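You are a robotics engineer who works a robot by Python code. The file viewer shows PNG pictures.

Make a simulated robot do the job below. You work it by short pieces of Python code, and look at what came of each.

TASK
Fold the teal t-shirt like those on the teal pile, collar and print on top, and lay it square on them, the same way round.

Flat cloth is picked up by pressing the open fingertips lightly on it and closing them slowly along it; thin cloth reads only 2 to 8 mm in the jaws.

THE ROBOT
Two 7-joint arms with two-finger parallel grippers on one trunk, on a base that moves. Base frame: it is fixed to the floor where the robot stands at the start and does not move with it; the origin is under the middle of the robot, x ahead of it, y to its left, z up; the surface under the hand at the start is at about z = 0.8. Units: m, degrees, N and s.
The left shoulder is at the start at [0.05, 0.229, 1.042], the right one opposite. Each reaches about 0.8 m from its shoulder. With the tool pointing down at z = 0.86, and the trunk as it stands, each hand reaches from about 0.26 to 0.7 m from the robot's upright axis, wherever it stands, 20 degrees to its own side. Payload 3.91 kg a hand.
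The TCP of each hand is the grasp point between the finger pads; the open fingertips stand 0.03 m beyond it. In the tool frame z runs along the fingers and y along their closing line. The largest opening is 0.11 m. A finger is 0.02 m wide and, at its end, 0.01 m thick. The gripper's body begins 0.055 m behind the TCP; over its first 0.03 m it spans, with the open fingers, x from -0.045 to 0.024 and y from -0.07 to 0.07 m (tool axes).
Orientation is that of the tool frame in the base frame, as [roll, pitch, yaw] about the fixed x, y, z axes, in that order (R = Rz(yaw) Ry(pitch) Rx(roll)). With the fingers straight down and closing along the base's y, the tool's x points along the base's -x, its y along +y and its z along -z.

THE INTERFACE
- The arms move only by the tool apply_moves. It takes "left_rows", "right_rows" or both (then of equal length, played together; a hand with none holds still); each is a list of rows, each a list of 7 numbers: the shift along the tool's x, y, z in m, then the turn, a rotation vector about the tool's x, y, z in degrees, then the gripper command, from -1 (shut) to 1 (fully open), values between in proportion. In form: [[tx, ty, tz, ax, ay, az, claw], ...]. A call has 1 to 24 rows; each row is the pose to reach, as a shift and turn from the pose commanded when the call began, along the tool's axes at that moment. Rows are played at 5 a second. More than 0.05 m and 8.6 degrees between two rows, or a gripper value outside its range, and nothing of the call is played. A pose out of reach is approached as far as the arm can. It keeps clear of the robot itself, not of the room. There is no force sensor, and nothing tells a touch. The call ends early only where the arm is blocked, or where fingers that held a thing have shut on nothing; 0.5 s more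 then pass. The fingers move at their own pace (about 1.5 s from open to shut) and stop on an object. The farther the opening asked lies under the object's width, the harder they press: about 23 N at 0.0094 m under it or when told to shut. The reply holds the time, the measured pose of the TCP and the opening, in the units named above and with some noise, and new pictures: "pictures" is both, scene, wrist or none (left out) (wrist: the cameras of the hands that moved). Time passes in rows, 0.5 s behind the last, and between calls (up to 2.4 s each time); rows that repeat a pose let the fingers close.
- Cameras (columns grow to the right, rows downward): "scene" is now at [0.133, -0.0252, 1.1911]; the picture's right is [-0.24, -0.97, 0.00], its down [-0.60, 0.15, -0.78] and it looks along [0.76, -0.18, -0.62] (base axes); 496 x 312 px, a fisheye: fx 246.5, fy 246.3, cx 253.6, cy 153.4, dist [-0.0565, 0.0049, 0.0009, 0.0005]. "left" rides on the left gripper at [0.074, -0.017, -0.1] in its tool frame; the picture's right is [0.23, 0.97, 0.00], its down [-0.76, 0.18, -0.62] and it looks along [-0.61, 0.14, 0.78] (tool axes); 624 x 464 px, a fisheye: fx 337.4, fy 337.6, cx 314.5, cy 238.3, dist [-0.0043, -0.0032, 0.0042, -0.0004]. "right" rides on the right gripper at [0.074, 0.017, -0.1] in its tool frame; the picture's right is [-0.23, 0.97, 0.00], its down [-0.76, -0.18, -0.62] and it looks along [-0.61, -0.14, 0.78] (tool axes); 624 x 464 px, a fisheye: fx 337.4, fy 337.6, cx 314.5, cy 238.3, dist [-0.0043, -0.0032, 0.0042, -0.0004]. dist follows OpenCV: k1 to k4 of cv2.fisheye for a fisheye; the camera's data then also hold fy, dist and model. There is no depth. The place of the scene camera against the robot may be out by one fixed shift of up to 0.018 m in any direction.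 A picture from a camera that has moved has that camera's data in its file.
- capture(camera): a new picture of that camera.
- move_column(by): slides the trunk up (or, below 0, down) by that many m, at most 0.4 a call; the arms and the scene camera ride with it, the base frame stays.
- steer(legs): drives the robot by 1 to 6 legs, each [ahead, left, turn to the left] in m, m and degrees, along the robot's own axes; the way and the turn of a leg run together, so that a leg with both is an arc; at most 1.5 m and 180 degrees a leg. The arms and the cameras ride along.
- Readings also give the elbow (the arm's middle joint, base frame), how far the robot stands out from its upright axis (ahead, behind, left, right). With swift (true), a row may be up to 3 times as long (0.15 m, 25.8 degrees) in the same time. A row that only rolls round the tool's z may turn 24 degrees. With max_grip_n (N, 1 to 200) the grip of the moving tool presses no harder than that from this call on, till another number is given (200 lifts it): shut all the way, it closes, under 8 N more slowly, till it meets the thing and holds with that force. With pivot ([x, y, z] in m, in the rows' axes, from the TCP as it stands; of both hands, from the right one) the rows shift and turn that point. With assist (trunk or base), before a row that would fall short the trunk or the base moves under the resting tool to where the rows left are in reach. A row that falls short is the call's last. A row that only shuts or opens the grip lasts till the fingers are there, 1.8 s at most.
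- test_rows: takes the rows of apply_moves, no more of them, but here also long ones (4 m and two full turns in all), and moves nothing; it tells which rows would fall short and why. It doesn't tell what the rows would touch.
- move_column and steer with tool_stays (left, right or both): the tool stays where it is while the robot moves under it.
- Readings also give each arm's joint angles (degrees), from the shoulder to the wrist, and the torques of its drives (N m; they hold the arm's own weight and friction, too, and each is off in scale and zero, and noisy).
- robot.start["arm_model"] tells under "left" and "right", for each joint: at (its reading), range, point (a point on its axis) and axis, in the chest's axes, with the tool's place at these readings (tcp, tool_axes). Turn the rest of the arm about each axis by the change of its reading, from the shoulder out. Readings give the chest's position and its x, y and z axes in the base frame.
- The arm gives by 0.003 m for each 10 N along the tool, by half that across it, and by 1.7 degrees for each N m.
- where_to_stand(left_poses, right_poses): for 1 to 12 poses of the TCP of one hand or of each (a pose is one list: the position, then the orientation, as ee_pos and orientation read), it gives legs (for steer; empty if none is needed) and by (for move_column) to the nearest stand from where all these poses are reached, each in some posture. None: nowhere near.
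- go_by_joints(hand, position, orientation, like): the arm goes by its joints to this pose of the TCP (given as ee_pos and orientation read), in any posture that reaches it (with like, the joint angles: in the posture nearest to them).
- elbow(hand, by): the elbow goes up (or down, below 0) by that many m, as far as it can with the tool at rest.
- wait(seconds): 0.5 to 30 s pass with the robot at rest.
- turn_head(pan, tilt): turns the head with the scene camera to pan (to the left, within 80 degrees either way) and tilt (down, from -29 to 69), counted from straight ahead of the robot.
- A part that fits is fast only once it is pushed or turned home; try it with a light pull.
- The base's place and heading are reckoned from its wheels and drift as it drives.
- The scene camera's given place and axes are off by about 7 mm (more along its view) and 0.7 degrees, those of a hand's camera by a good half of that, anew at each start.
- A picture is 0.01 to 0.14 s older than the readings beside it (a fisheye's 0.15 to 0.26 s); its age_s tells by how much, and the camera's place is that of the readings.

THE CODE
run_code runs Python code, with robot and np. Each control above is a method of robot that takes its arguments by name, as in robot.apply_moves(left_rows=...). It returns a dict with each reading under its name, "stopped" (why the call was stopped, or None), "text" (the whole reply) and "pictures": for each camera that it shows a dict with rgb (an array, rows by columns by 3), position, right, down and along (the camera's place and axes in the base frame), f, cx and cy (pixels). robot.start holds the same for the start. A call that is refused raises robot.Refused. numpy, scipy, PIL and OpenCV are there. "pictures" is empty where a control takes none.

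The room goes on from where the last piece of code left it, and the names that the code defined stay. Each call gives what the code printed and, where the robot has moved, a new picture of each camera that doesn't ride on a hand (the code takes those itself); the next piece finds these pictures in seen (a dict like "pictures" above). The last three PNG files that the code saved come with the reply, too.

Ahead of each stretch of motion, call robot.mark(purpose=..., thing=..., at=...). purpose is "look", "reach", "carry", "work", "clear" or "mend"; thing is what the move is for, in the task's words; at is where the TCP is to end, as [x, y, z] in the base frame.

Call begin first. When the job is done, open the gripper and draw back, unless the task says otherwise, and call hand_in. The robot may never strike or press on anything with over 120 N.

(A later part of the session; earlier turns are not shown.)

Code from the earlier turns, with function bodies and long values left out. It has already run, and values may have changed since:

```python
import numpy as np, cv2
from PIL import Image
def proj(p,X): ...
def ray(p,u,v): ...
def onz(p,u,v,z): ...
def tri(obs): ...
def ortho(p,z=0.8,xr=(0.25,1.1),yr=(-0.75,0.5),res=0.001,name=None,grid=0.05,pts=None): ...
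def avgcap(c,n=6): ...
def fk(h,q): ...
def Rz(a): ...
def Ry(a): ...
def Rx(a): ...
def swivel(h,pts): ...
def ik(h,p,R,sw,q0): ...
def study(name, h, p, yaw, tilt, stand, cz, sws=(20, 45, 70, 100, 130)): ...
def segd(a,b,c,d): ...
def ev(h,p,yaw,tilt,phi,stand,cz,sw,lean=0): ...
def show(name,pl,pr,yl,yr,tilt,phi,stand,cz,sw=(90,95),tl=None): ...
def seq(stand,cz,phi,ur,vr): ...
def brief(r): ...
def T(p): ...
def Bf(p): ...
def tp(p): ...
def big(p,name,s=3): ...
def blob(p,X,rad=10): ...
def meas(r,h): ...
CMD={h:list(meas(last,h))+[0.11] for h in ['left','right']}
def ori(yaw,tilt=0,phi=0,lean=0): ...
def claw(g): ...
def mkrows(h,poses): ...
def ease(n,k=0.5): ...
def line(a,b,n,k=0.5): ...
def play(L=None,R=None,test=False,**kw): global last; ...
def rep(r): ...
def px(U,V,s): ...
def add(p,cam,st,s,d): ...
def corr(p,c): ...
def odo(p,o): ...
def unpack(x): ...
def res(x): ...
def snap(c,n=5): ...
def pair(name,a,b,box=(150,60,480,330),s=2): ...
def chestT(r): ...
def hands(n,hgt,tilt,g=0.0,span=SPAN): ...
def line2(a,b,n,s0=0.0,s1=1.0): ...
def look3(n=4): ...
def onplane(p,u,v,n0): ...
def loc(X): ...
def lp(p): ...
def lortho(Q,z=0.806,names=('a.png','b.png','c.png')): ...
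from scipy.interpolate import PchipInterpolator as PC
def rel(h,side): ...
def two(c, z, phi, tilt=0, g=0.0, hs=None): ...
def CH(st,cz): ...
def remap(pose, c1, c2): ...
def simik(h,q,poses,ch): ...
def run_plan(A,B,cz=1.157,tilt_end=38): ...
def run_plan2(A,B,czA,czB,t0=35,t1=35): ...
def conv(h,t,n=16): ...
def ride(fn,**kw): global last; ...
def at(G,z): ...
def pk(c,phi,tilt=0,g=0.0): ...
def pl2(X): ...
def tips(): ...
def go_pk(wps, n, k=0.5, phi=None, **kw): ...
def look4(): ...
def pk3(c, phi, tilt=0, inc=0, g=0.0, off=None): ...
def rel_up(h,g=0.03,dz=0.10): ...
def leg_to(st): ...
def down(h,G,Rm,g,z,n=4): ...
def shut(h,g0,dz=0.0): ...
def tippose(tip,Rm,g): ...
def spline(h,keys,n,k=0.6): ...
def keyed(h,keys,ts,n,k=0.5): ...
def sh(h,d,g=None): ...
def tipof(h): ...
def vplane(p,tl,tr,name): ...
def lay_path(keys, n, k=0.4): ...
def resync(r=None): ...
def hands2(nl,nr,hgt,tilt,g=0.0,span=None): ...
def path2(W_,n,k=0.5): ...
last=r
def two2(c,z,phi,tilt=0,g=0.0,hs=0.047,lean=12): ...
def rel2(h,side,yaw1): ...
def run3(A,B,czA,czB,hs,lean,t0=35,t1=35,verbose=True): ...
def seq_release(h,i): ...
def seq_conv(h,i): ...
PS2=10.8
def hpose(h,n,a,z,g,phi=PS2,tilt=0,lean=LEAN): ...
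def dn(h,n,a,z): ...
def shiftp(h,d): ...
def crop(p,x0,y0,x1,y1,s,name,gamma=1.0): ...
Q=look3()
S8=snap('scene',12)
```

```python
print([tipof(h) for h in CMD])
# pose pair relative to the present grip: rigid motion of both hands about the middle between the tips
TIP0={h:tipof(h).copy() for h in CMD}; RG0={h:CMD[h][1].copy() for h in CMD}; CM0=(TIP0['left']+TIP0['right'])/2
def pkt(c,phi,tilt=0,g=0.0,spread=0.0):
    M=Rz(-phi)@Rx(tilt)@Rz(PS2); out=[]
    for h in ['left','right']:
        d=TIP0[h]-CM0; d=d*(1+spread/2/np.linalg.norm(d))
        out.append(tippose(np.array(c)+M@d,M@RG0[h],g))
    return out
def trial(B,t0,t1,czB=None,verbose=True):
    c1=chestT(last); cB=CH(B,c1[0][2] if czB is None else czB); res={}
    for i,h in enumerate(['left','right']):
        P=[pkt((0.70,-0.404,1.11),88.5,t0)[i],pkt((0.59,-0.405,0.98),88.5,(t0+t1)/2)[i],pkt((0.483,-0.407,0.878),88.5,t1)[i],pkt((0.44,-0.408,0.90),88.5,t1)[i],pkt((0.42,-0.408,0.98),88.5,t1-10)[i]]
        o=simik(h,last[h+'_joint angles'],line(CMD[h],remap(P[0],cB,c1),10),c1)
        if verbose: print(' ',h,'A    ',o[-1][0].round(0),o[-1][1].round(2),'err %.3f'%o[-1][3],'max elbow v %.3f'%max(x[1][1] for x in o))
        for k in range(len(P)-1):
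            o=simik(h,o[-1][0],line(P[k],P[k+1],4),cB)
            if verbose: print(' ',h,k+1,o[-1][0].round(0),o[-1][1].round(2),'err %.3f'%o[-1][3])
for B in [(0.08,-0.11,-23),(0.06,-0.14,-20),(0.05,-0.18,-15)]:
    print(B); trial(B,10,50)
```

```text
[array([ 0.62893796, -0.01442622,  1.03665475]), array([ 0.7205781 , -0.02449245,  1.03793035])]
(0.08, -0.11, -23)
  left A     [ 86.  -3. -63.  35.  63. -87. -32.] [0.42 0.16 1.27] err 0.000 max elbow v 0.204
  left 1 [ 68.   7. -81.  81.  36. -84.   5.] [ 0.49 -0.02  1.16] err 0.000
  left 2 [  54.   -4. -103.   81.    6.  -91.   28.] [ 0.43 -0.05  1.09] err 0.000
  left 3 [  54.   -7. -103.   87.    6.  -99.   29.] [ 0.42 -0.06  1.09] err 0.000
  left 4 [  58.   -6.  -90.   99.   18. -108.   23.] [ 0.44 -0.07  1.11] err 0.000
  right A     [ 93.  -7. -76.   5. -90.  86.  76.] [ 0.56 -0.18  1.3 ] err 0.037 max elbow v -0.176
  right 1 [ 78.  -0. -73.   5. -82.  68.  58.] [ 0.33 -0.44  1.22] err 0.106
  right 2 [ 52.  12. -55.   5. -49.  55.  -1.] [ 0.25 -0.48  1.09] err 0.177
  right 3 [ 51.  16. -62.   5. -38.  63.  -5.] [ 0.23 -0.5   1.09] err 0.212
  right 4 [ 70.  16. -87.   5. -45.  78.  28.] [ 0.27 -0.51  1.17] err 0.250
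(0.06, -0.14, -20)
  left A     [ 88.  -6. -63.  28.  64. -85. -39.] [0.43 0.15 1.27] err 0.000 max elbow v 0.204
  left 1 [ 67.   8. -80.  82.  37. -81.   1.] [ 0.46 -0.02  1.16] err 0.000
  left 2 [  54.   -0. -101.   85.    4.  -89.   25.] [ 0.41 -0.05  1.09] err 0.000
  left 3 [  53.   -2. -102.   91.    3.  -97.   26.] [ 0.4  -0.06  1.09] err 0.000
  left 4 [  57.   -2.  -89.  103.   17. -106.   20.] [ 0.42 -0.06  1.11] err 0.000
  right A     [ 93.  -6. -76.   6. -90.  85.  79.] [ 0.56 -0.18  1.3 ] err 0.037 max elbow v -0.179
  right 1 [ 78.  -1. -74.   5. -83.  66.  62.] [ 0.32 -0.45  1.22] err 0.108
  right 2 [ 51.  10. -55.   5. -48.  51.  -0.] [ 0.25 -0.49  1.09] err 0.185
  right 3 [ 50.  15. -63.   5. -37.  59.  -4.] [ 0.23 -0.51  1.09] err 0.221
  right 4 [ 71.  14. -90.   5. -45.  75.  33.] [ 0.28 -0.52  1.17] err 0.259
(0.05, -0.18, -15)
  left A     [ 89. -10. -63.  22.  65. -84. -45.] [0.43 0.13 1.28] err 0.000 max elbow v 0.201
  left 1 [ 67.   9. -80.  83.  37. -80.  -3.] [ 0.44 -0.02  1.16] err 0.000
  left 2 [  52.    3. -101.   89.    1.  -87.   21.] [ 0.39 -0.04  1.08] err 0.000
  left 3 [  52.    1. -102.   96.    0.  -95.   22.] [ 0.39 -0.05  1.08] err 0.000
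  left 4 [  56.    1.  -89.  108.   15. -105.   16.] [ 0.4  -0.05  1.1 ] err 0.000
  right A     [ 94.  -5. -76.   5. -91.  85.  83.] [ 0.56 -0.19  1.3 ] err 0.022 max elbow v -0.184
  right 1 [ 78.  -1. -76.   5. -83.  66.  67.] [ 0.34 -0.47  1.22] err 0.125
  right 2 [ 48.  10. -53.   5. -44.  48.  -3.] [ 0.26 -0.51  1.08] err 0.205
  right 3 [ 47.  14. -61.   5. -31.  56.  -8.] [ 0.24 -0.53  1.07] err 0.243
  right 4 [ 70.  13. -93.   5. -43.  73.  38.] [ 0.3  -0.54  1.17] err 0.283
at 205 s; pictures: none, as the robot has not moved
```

```python
for B,t0 in [((0.08,-0.11,-23),30),((0.10,-0.12,-23),25),((0.10,-0.15,-20),25)]:
    print(B,t0); trial(B,t0,50)
```

```text
(0.08, -0.11, -23) 30
  left A     [ 83.   5. -73.  62.  49. -82. -15.] [0.41 0.2  1.24] err 0.000 max elbow v 0.206
  left 1 [ 68.   6. -88.  84.  27. -85.  11.] [ 0.49 -0.02  1.16] err 0.000
  left 2 [  55.   -4. -104.   81.    7.  -91.   29.] [ 0.43 -0.05  1.1 ] err 0.000
  left 3 [  54.   -7. -103.   87.    7.  -99.   29.] [ 0.42 -0.07  1.09] err 0.000
  left 4 [  59.   -6.  -91.   99.   19. -107.   24.] [ 0.44 -0.07  1.12] err 0.000
  right A     [ 86.  13. -71.  42. -95.  68.  89.] [ 0.6  -0.27  1.26] err 0.000 max elbow v -0.275
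  right 1 [  65.   40.  -76.   88. -112.   45.  108.] [ 0.17 -0.6   1.17] err 0.000
  right 2 [  40.   54.  -74.  102. -143.   22.  124.] [ 0.06 -0.61  1.13] err 0.000
  right 3 [  35.   62.  -71.  112. -148.   23.  128.] [ 0.02 -0.62  1.15] err 0.000
  right 4 [  51.   69.  -73.  123. -123.   41.  121.] [ 0.02 -0.64  1.2 ] err 0.000
(0.1, -0.12, -23) 25
  left A     [ 82.   7. -70.  66.  53. -86. -15.] [0.4  0.21 1.24] err 0.000 max elbow v 0.214
  left 1 [ 67.   8. -87.  89.  28. -87.  12.] [ 0.51 -0.02  1.16] err 0.000
  left 2 [  54.   -4. -105.   85.    6.  -94.   30.] [ 0.45 -0.06  1.09] err 0.000
  left 3 [  53.   -7. -105.   90.    6. -102.   31.] [ 0.44 -0.07  1.09] err 0.000
  left 4 [  58.   -6.  -92.  102.   18. -111.   26.] [ 0.45 -0.08  1.11] err 0.000
  right A     [ 86.  13. -72.  46. -95.  74.  93.] [ 0.6  -0.28  1.26] err 0.000 max elbow v -0.279
  right 1 [  65.   42.  -77.   93. -113.   48.  112.] [ 0.19 -0.61  1.18] err 0.000
  right 2 [  37.   56.  -74.  106. -150.   22.  130.] [ 0.07 -0.62  1.13] err 0.000
  right 3 [  32.   64.  -70.  116. -154.   23.  134.] [ 0.03 -0.63  1.15] err 0.000
  right 4 [  50.   71.  -73.  128. -127.   41.  125.] [ 0.03 -0.65  1.2 ] err 0.000
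(0.1, -0.15, -20) 25
  left A     [ 81.   8. -70.  69.  53. -87. -16.] [0.4  0.22 1.24] err 0.000 max elbow v 0.219
  left 1 [ 67.   9. -87.  93.  28. -87.  11.] [ 0.5  -0.02  1.15] err 0.000
  left 2 [  53.   -1. -105.   90.    4.  -95.   29.] [ 0.45 -0.06  1.09] err 0.000
  left 3 [  52.   -4. -106.   95.    4. -103.   30.] [ 0.44 -0.07  1.08] err 0.000
  left 4 [  56.   -4.  -92.  107.   16. -112.   24.] [ 0.45 -0.08  1.1 ] err 0.000
  right A     [ 85.  18. -73.  55. -97.  73. 101.] [ 0.6  -0.3   1.26] err 0.000 max elbow v -0.283
  right 1 [  64.   44.  -78.   98. -119.   49.  121.] [ 0.2  -0.65  1.18] err 0.000
  right 2 [  31.   56.  -69.  111. -161.   27.  139.] [ 0.08 -0.65  1.12] err 0.000
  right 3 [  19.   63.  -58.  120. -161.   29.  136.] [ 0.03 -0.65  1.13] err 0.000
  right 4 [  34.   70.  -59.  133. -135.   47.  131.] [ 0.04 -0.68  1.18] err 0.000
at 205 s; pictures: none, as the robot has not moved
```

```python
SB=(0.08,-0.11,-23); c1=chestT(last); cB=CH(SB,c1[0][2])
P0=[remap(p,cB,c1) for p in pkt((0.695,-0.404,1.108),88.5,30)]
# rigid path of the pair: middle, turn and tilt
tm=(P0[0][0]+0.03*P0[0][1][:,2]+P0[1][0]+0.03*P0[1][1][:,2])/2
hd=np.degrees(np.arctan2(c1[1][1,0],c1[1][0,0])); phi1=88.5-(hd+23)
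n=16; SL=[];SR=[]
for j,s in enumerate(ease(n,0.9)):
    t=(j+1)/n; c=CM0+(tm-CM0)*s; c[2]=CM0[2]+(tm[2]-CM0[2])*(0.5*s+0.5*(1-(1-t)**2))
    a,b=pkt(c,PS2+(phi1-PS2)*s,30*s); SL.append(a); SR.append(b)
print(tm,phi1,np.abs(SL[-1][0]-P0[0][0]).max())
r=play(SL,SR,test=True)
if 'every row' in r['text']:
    robot.mark(purpose='carry',thing='folded teal t-shirt to the teal pile',at=list(map(float,Bf(pkt((0.483,-0.405,0.878),88.5,45)[0][0]))))
    r=play(SL,SR)
    if r['stopped'] is None and min(r['left_finger_gap'],r['right_finger_gap'])>0.005:
        print(leg_to(SB))
        r=ride(robot.steer,legs=[leg_to(SB)])
    Q=look3()
```

```text
[0.80506968 0.07525407 1.1077957 ] 43.68777169920547 1.1270412383579398e-05
every row is in reach
stopped: None t 208.3 chest [0.1329, -0.1753, 1.2755]
left [0.7536 0.0986 1.1308] dp [-1.6 -0.1 -0. ] dR [ 0.5 -0.3  0. ] gap 0.0068 elbow [0.405 0.205 1.236] 
   q [81.6, 5.5, -72.0, 64.1, 47.5, -83.5, -14.2] tau [15.39, -0.5, 4.39, 1.7, -0.63, -0.09, -0.01]
right [0.8321 0.0298 1.1368] dp [-2.6 -0.8  1.2] dR [ 0.4 -0.4  0. ] gap 0.0072 elbow [ 0.598 -0.289  1.255] 
   q [85.0, 15.0, -71.8, 47.3, -95.3, 67.8, 91.3] tau [18.46, 2.25, 7.0, 1.68, -0.27, -1.03, 0.01]
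[-0.08172713908488988, 0.038713927799983096, -44.81222830079453]
stopped: None t 211.0 chest [0.0622, -0.1236, 1.2754]
left [ 0.6729 -0.3635  1.1309] dp [-1.4  1.1  0.2] dR [ 0.1 -0.6  0.1] gap 0.0066 elbow [ 0.508 -0.038  1.236] 
   q [81.6, 5.5, -72.1, 64.2, 47.4, -83.5, -14.1] tau [14.9, 0.37, 4.63, 1.78, -0.58, 0.05, -0.05]
right [ 0.6785 -0.468   1.1362] dp [-2.3  0.9  0.8] dR [ 0.1 -0.5  0. ] gap 0.0072 elbow [ 0.287 -0.521  1.255] 
   q [85.0, 15.1, -71.8, 47.3, -95.3, 67.7, 91.2] tau [19.31, 1.34, 7.12, 1.23, -0.22, -0.82, -0.01]
stand [ 0.083 -0.111  1.275] -24.1
at 213 s; pictures: scene, a.png, b.png, c.png
```

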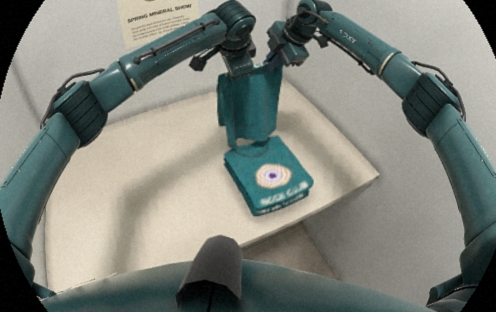

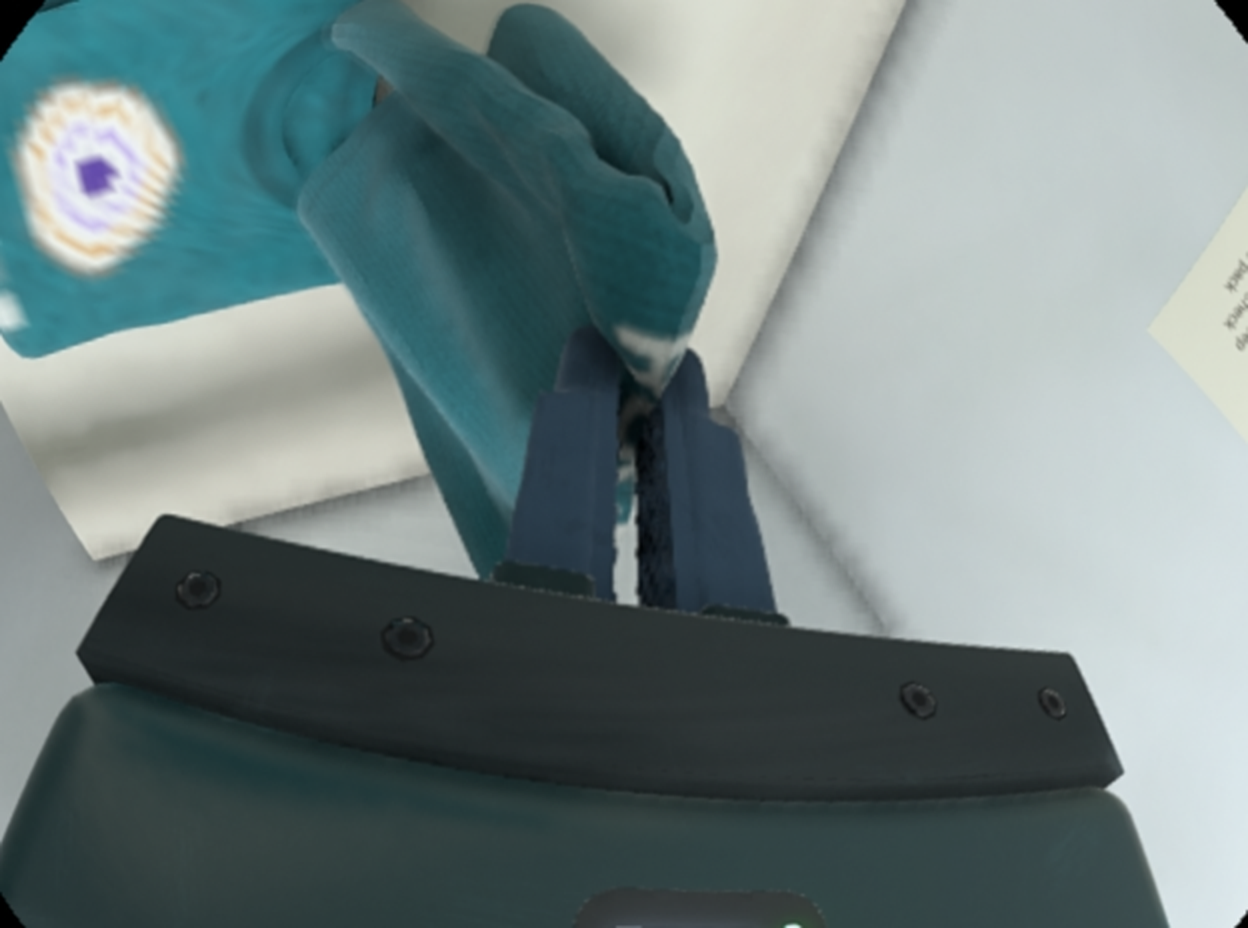

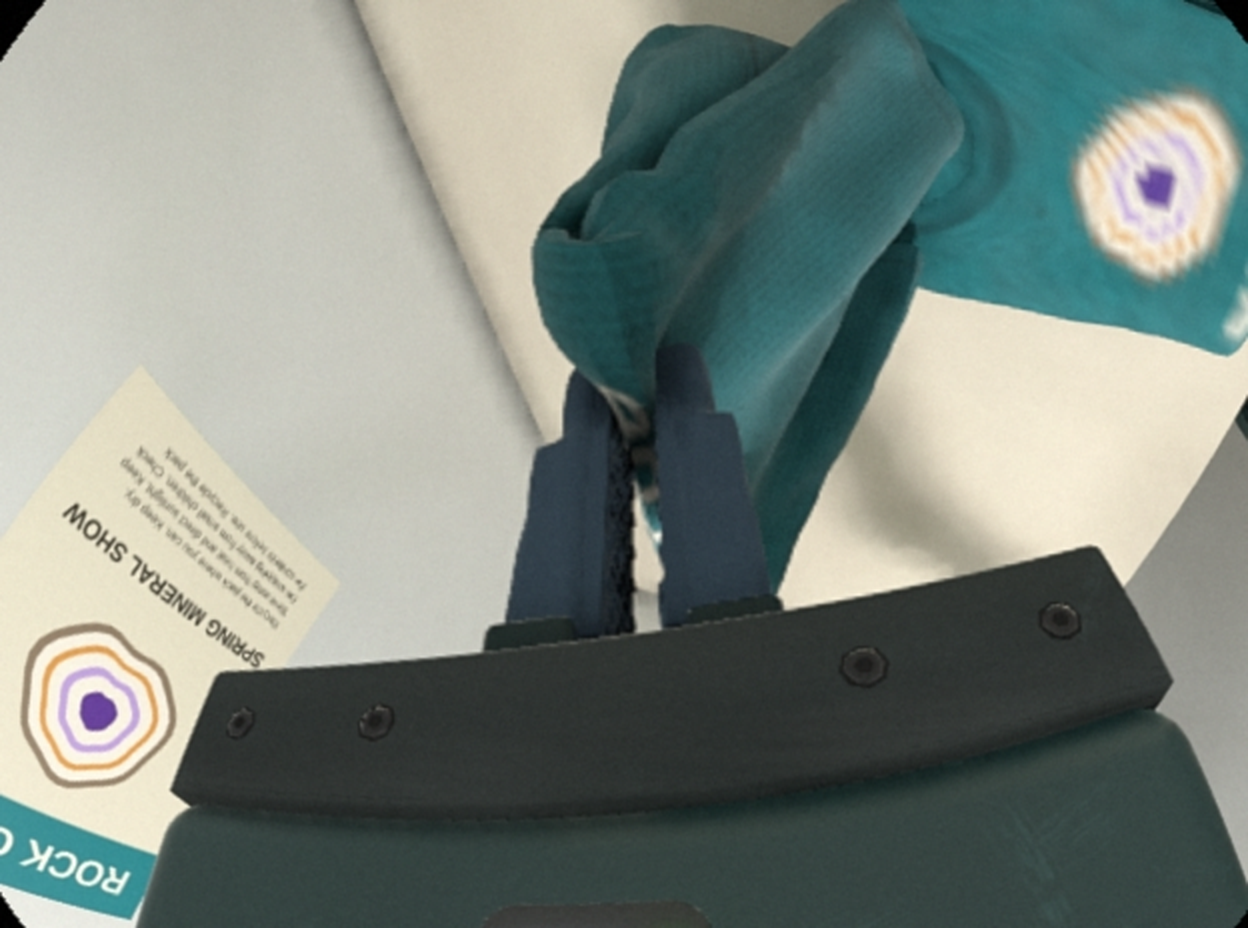

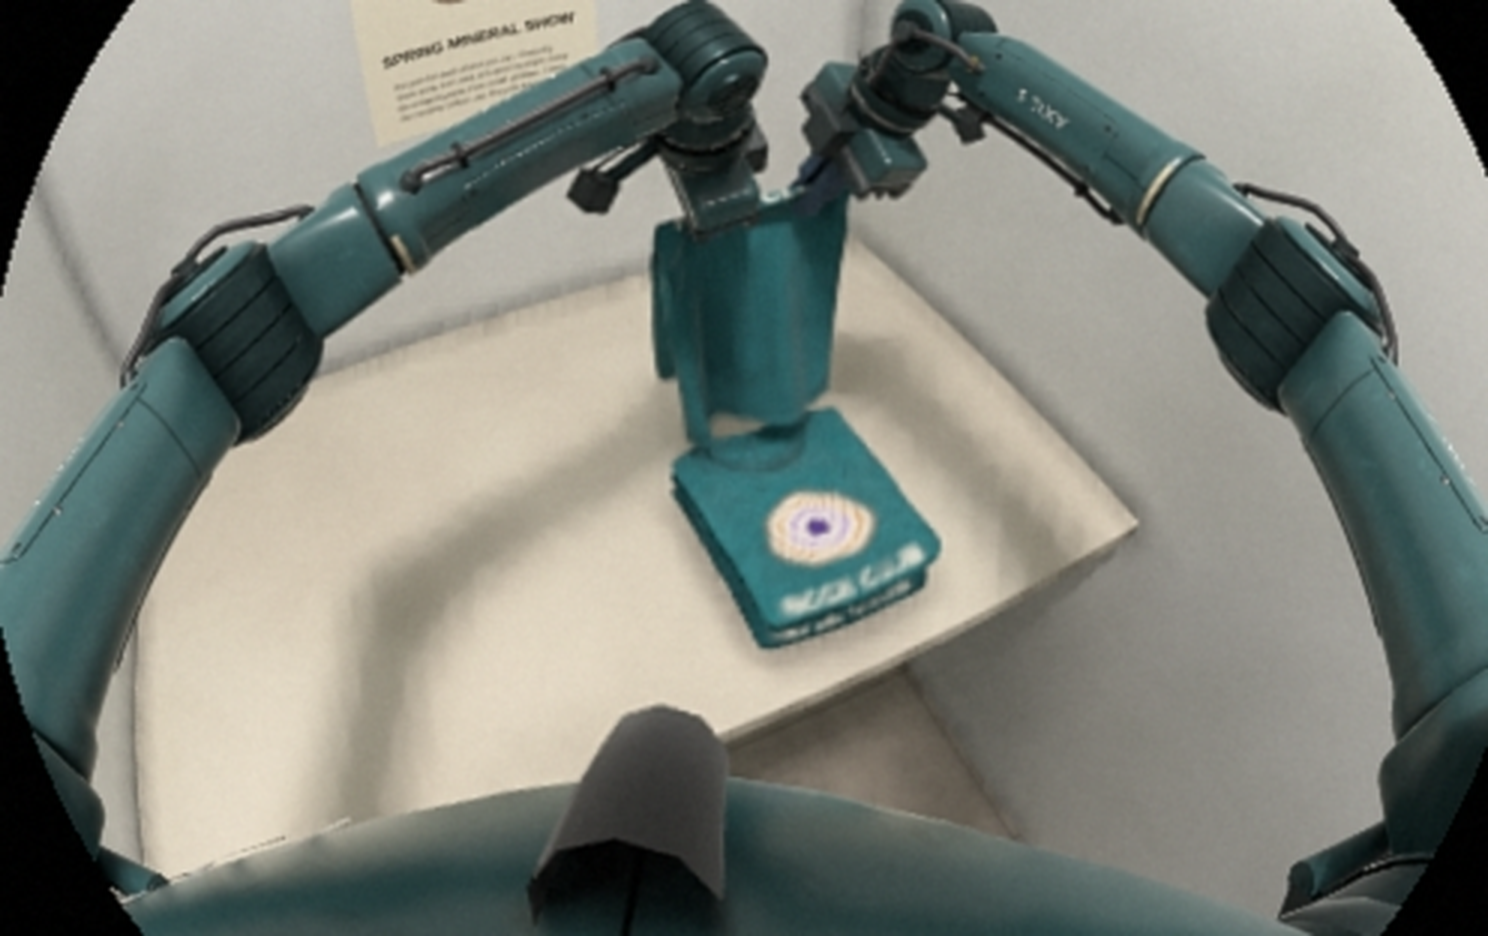

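```python
QP={c:snap(c,8) for c in ['scene','left','right']}
ims=[ortho(QP[c],0.856,(0.40,0.78),(-0.58,-0.24),0.0007,None,0.05) for c in ['scene','left','right']]
Image.fromarray(np.hstack(ims)).save('a.png')
crop(QP['scene'],200,40,330,230,6,'b.png',0.8)
print([tipof(h).round(4) for h in CMD])
def dark_centre(p,u,v,w):
    im=p['rgb'][v-w:v+w,u-w:u+w].astype(float); m=(im[...,2]>im[...,1]+35)&(im[...,1]<110)
    yy,xx=np.nonzero(m); return u-w+xx.mean(),v-w+yy.mean()
obs=[(QP['scene'],*dark_centre(QP['scene'],272,175,6)),(QP['left'],*dark_centre(QP['left'],47,87,16)),(QP['right'],*dark_centre(QP['right'],578,92,16))]
print([o[1:] for o in obs]); print(tri(obs)); print(tri(obs[1:])); print([onz(*o,0.856).round(4) for o in obs])
```

```text
[array([ 0.689 , -0.3707,  1.1053]), array([ 0.6954, -0.4626,  1.11  ])]
[(np.float64(272.0), np.float64(175.33333333333334)), (np.float64(47.120253164556964), np.float64(87.3860759493671)), (np.float64(578.1325966850828), np.float64(92.93370165745856))]
(array([ 0.53874759, -0.41215341,  0.8598013 ]), [np.float64(0.00509735141285602), np.float64(0.00644162250986059), np.float64(0.0037921256189973047)])
(array([ 0.5391822 , -0.41498843,  0.86408692]), [np.float64(0.004252578505497103), np.float64(0.004252615709235064)])
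[array([ 0.5411, -0.4083,  0.856 ]), array([ 0.5328, -0.4188,  0.856 ]), array([ 0.5416, -0.4119,  0.856 ])]
at 213 s; pictures: a.png, b.png
```

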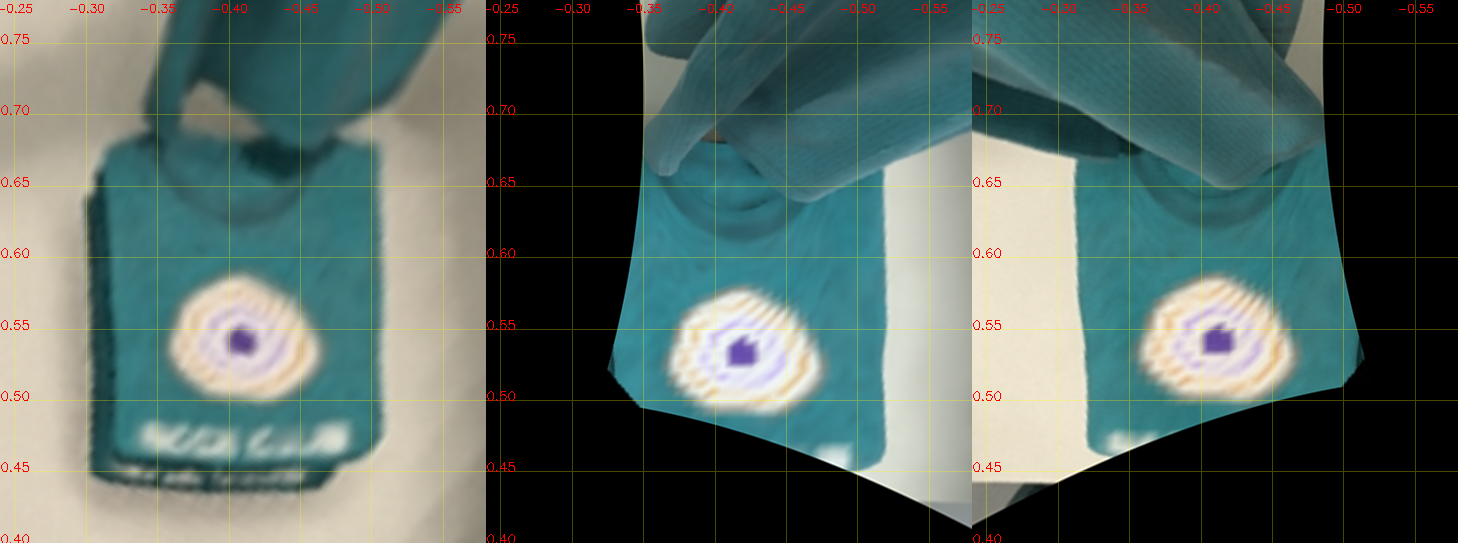

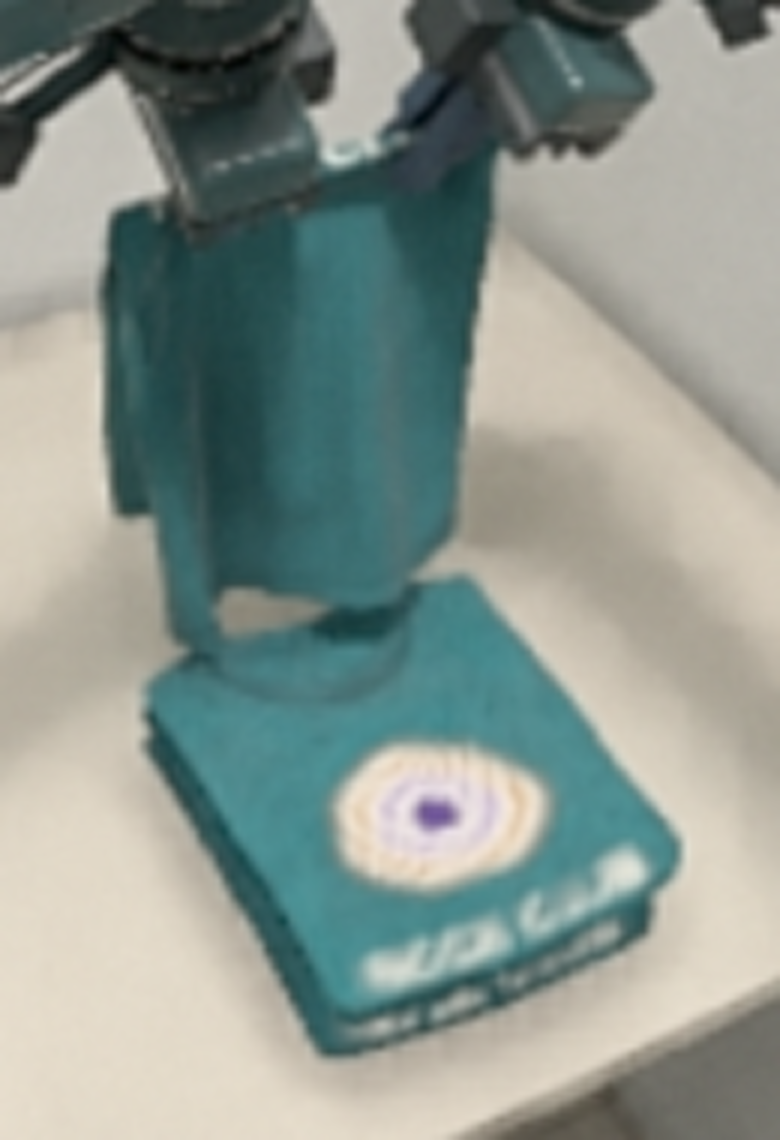

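```python
def T3(*o): 
    X,e=tri([(QP[c],*px(U,V,s)) for c,U,V,s in o]); return X.round(3),np.round(e,4)
print('hem left',T3(('left',335,30,2),('scene',703,443,3)))
print('pleat',T3(('left',302,212,2),('right',962,130,2),('scene',792,425,3)))
print('pleat LR',T3(('left',302,212,2),('right',962,130,2)))
print('collar left',T3(('left',525,5,2),('scene',665,378,3)))
print('hem right',T3(('right',880,0,2),('scene',828,388,3)))
print('collar right',loc(onz(QP['right'],*px(670,25,2),0.90))*0+onz(QP['right'],*px(670,25,2),0.90))
big(QP['left'],'a.png',2); big(QP['right'],'b.png',2); big(QP['scene'],'c.png',3)
```

```text
hem left (array([ 0.654, -0.348,  0.895]), array([0.0061, 0.0061]))
pleat (array([ 0.641, -0.437,  0.895]), array([0.0067, 0.0041, 0.0059]))
pleat LR (array([ 0.641, -0.439,  0.903]), array([0.0035, 0.0035]))
collar left (array([ 0.727, -0.334,  0.924]), array([0.0024, 0.0024]))
hem right (array([ 0.681, -0.495,  0.886]), array([0.0024, 0.0024]))
collar right [ 0.78198379 -0.48391575  0.9       ]
at 213 s; pictures: a.png, b.png, c.png
```

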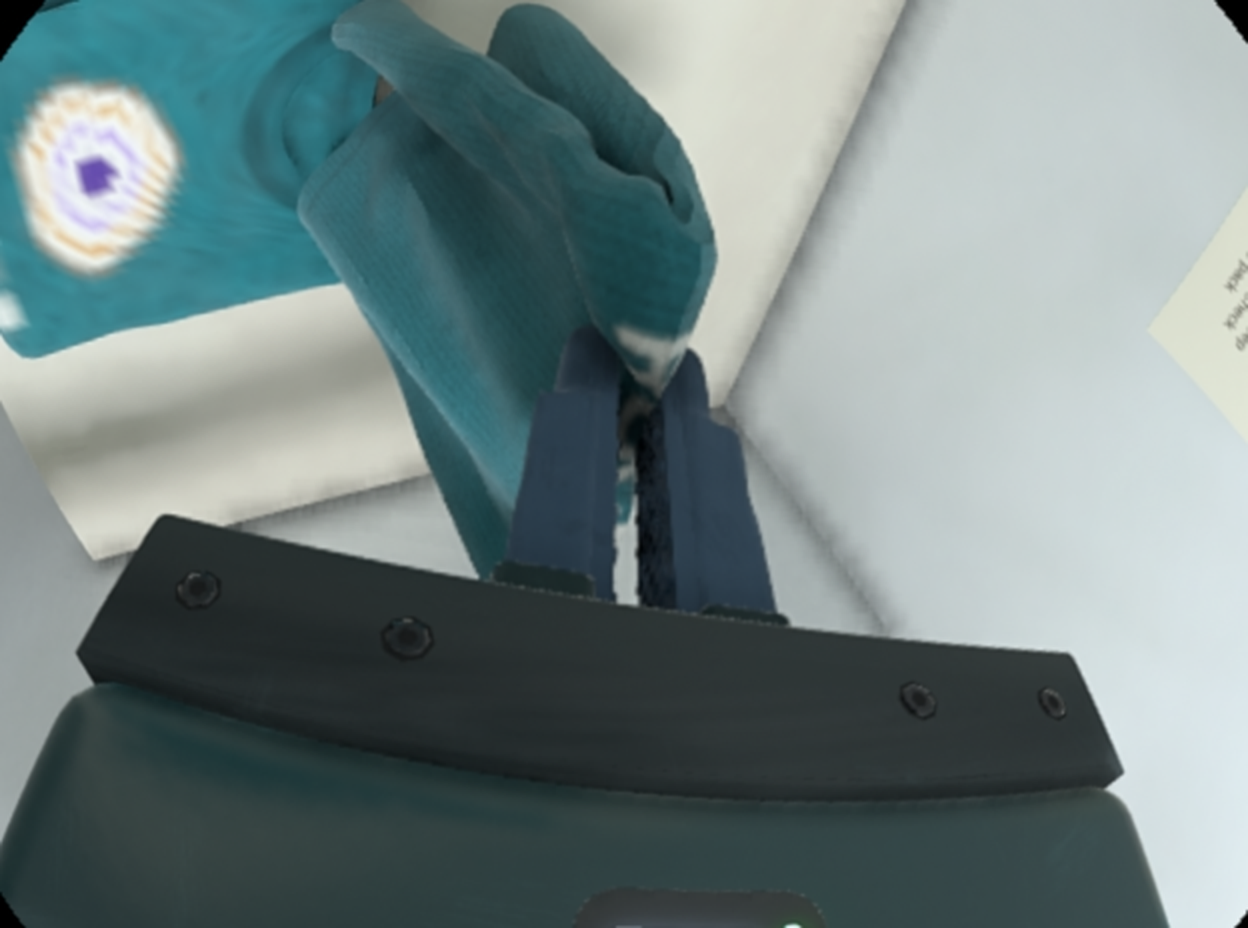

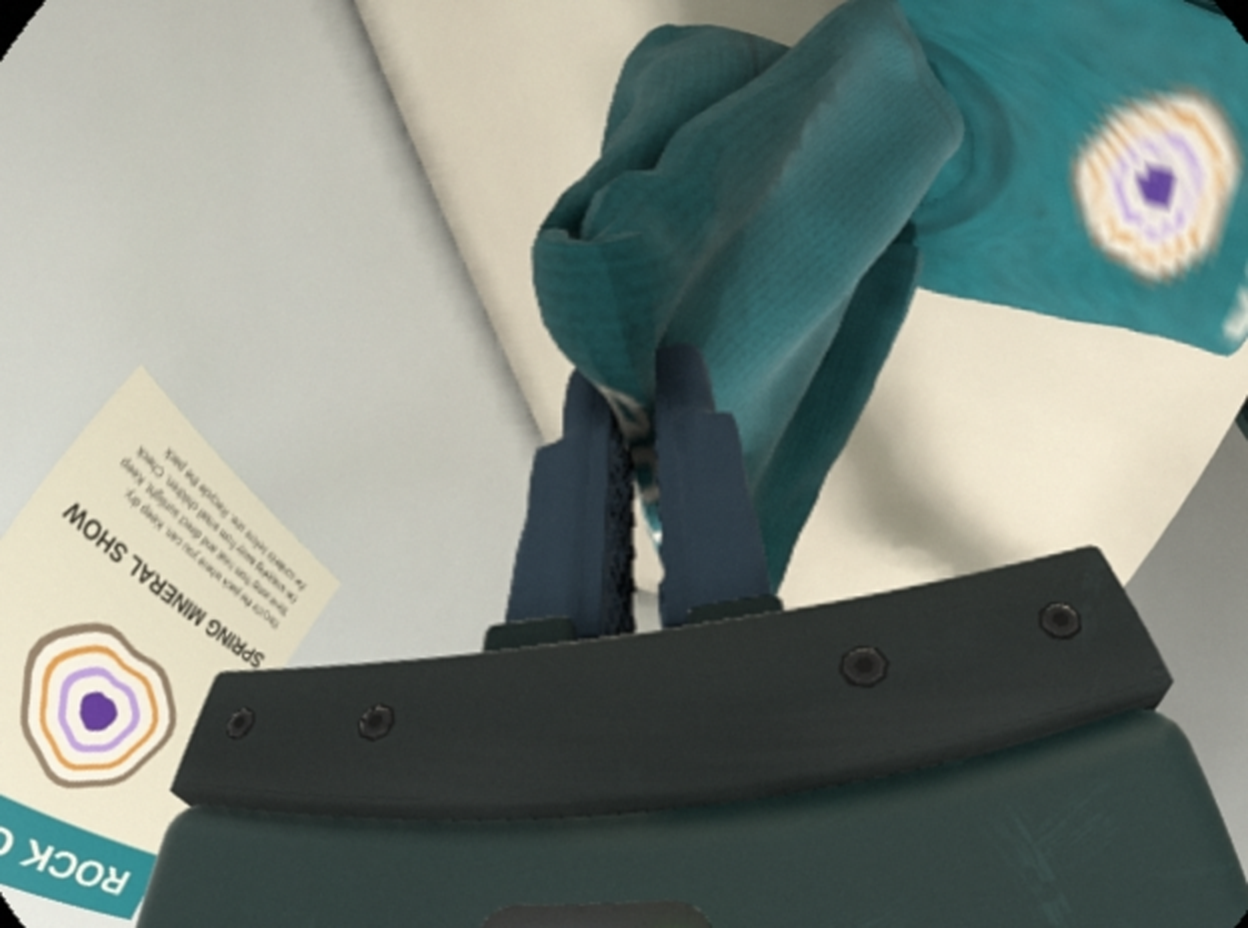

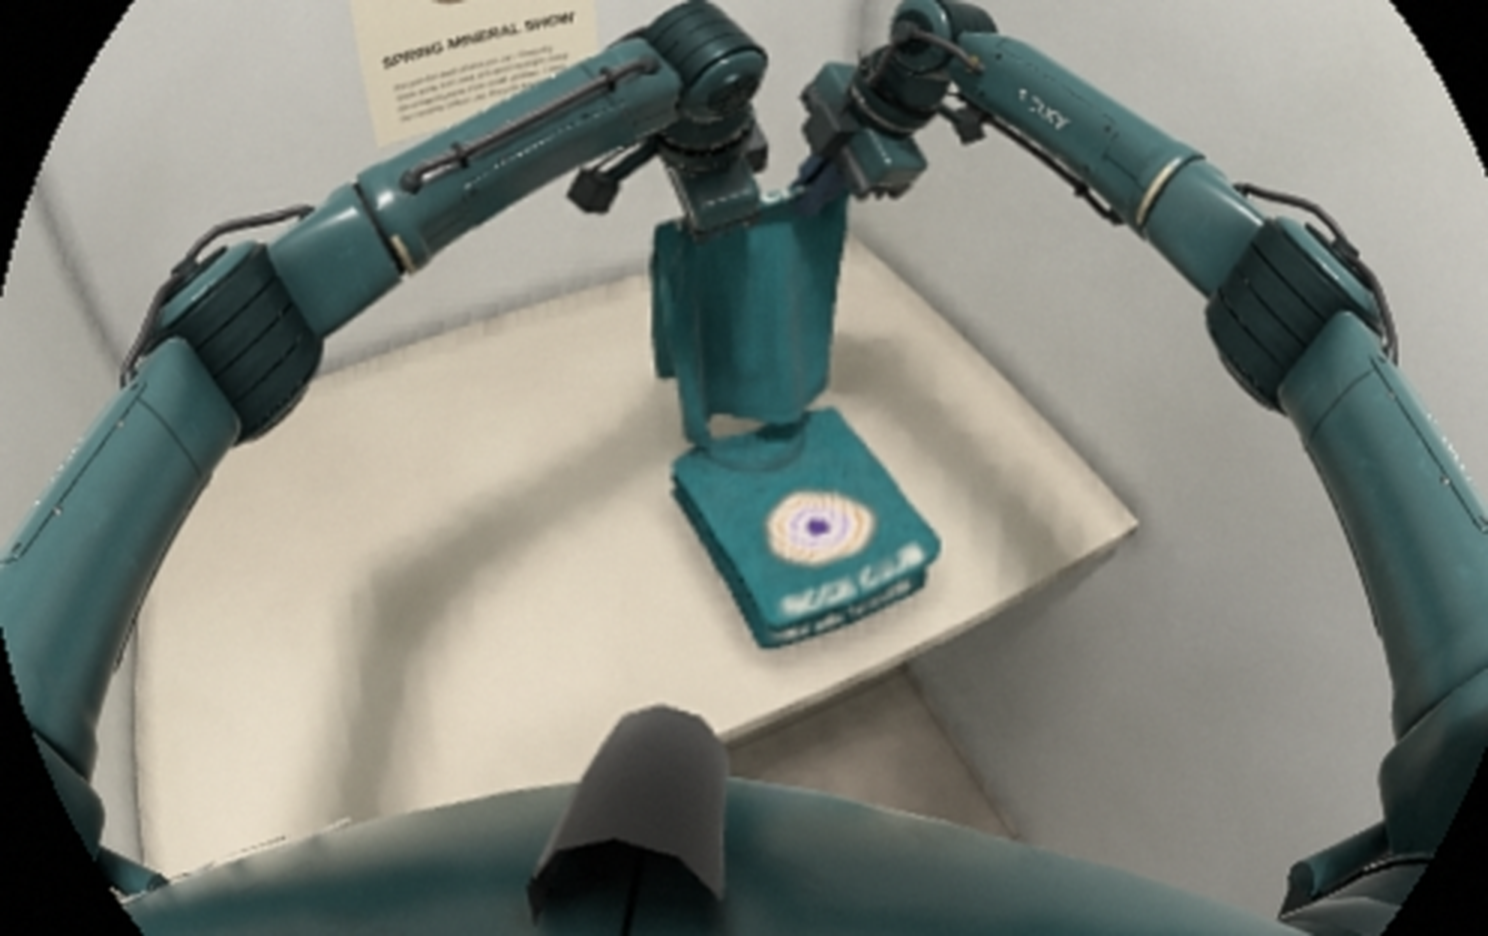

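```python
def vline(u): return -0.415+(u-0.537)*0.0245
cm=(tipof('left')+tipof('right'))/2; print(cm)
hd=np.degrees(np.arctan2(chestT(last)[1][1,0],chestT(last)[1][0,0])); ph0=88.5-(hd+23); print(ph0)
print([np.abs(pkt(cm,ph0,30)[i][0]-CMD[h][0]).max() for i,h in enumerate(CMD)])
def laypath(Wp,n,k=0.5):
    Wp=np.array(Wp,float); d=np.r_[0,np.cumsum(np.linalg.norm(np.diff(Wp[:,:3],axis=0),axis=1))]; f=PC(d/d[-1],Wp)
    A=[pkt(w[:3],w[3],w[4]) for w in [f(s) for s in ease(n,k)]]
    return [a for a,b in A],[b for a,b in A]
W1=[[*cm,ph0,30],[0.735,vline(0.735),1.098,88.3,37],[0.754,vline(0.754),1.072,87.6,42],[0.742,vline(0.742),1.053,87.6,42],[0.68,vline(0.68),1.038,87.6,42],[0.62,vline(0.62),1.0,87.6,43]]
SL,SR=laypath(W1,22,0.5)
for h,S in (('left',SL),('right',SR)):
    o=simik(h,last[h+'_joint angles'],S,chestT(last)); print(h,min(x[0][3] for x in o).round(0),max(x[3] for x in o).round(4),min(x[1][1] for x in o).round(3))
r=play(SL,SR,test=True)
if 'every row' in r['text']:
    r=play(SL,SR); Q=look3()
```

```text
[ 0.69218232 -0.41665264  1.10764382]
89.57621822958261
[np.float64(3.6451185259078756e-06), np.float64(5.5369588569664785e-06)]
left 56.0 0.0002 -0.041
right 23.0 0.0002 -0.591
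every row is in reach
stopped: None t 217.6 chest [0.0619, -0.1235, 1.2753]
left [ 0.5945 -0.361   1.0177] dp [-1.1  0.7 -0.8] dR [-0.1 -0.6  0.2] gap 0.0066 elbow [ 0.491 -0.028  1.163] 
   q [68.5, 6.3, -85.0, 81.6, 23.8, -85.3, 8.7] tau [13.25, -0.75, 5.04, 2.0, -0.75, -0.12, -0.02]
right [ 0.6024 -0.4652  1.0244] dp [-2.   0.7 -0. ] dR [ 0.1 -0.4 -0. ] gap 0.0072 elbow [ 0.188 -0.592  1.174] 
   q [66.2, 36.0, -74.3, 81.7, -108.6, 43.7, 101.9] tau [15.22, 2.34, 9.94, 2.2, -0.21, -1.29, -0.03]
at 218 s; pictures: scene, a.png, b.png, c.png
```

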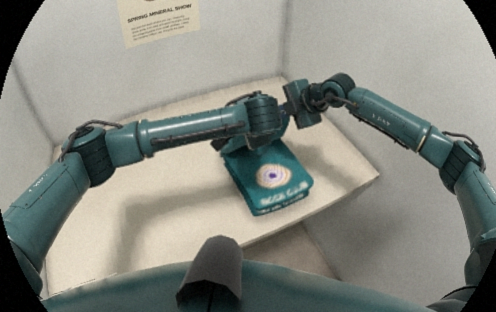

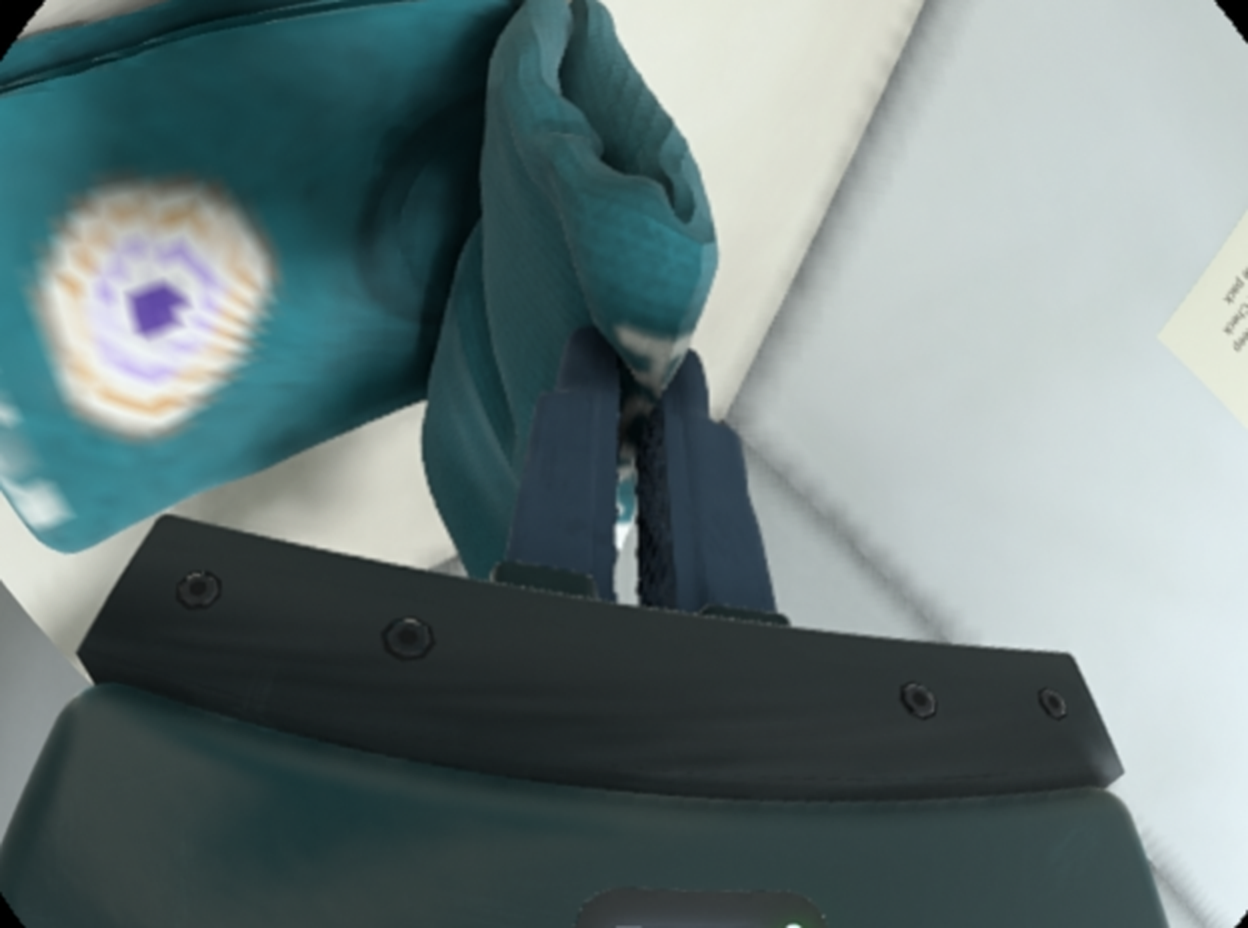

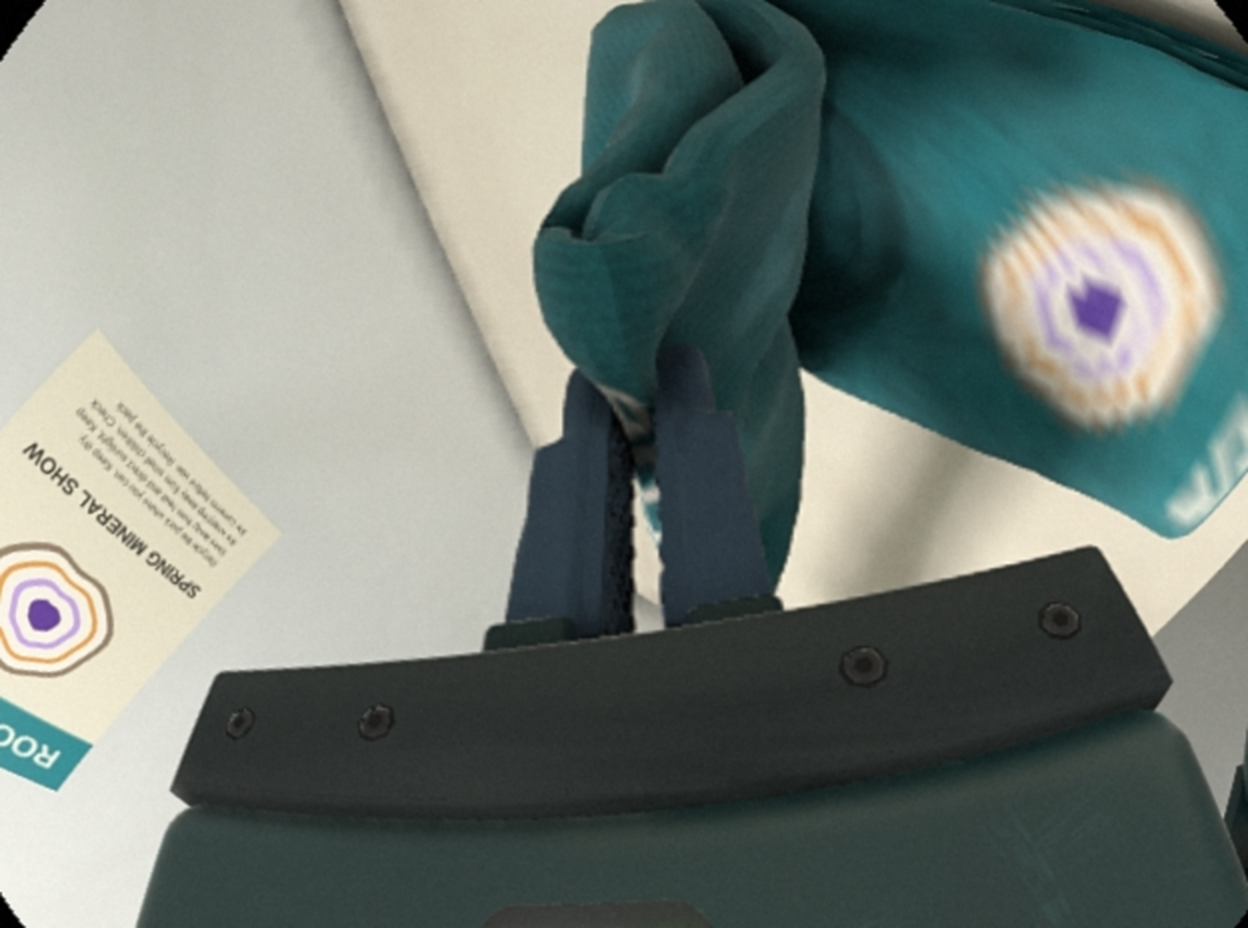

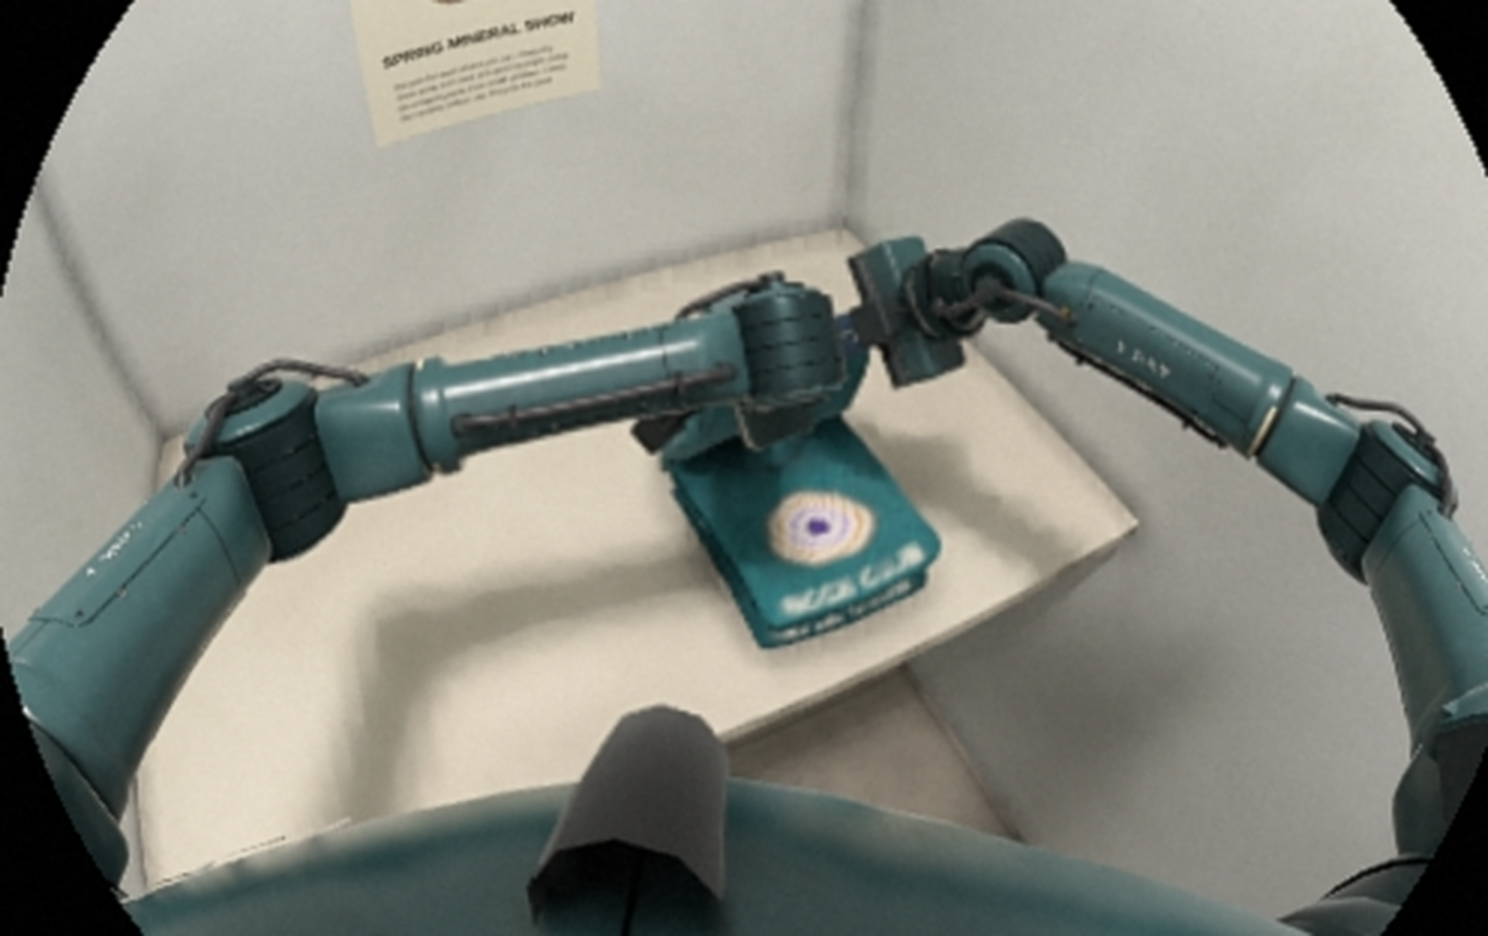

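```python
Q2=Q
obs2=[(Q['left'],*dark_centre(Q['left'],79,154,22)),(Q['right'],*dark_centre(Q['right'],548,153,22))]
print('left cam alone',tri([obs[1],obs2[0]])); print('right cam alone',tri([obs[2],obs2[1]])); print('both',tri(obs2))
for z in (0.856,0.862): print(z,[onz(*o,z).round(4) for o in obs2])
ims=[ortho(Q[c],0.858,(0.40,0.78),(-0.58,-0.24),0.0007,None,0.05) for c in ['scene','left','right']]
Image.fromarray(np.hstack(ims)).save('a.png')
```

```text
left cam alone (array([ 0.53293064, -0.41857151,  0.85542243]), [np.float64(0.0004994211546275475), np.float64(0.000497915482572066)])
right cam alone (array([ 0.54093414, -0.41042905,  0.85282243]), [np.float64(0.00014507134810520951), np.float64(0.0001420899910741264)])
both (array([ 0.53693179, -0.41511577,  0.85962663]), [np.float64(0.0040505634417933424), np.float64(0.004051165301850922)])
0.856 [array([ 0.5331, -0.4176,  0.856 ]), array([ 0.541 , -0.4125,  0.856 ])]
0.862 [array([ 0.5327, -0.4136,  0.862 ]), array([ 0.541 , -0.4165,  0.862 ])]
at 218 s; pictures: a.png
```

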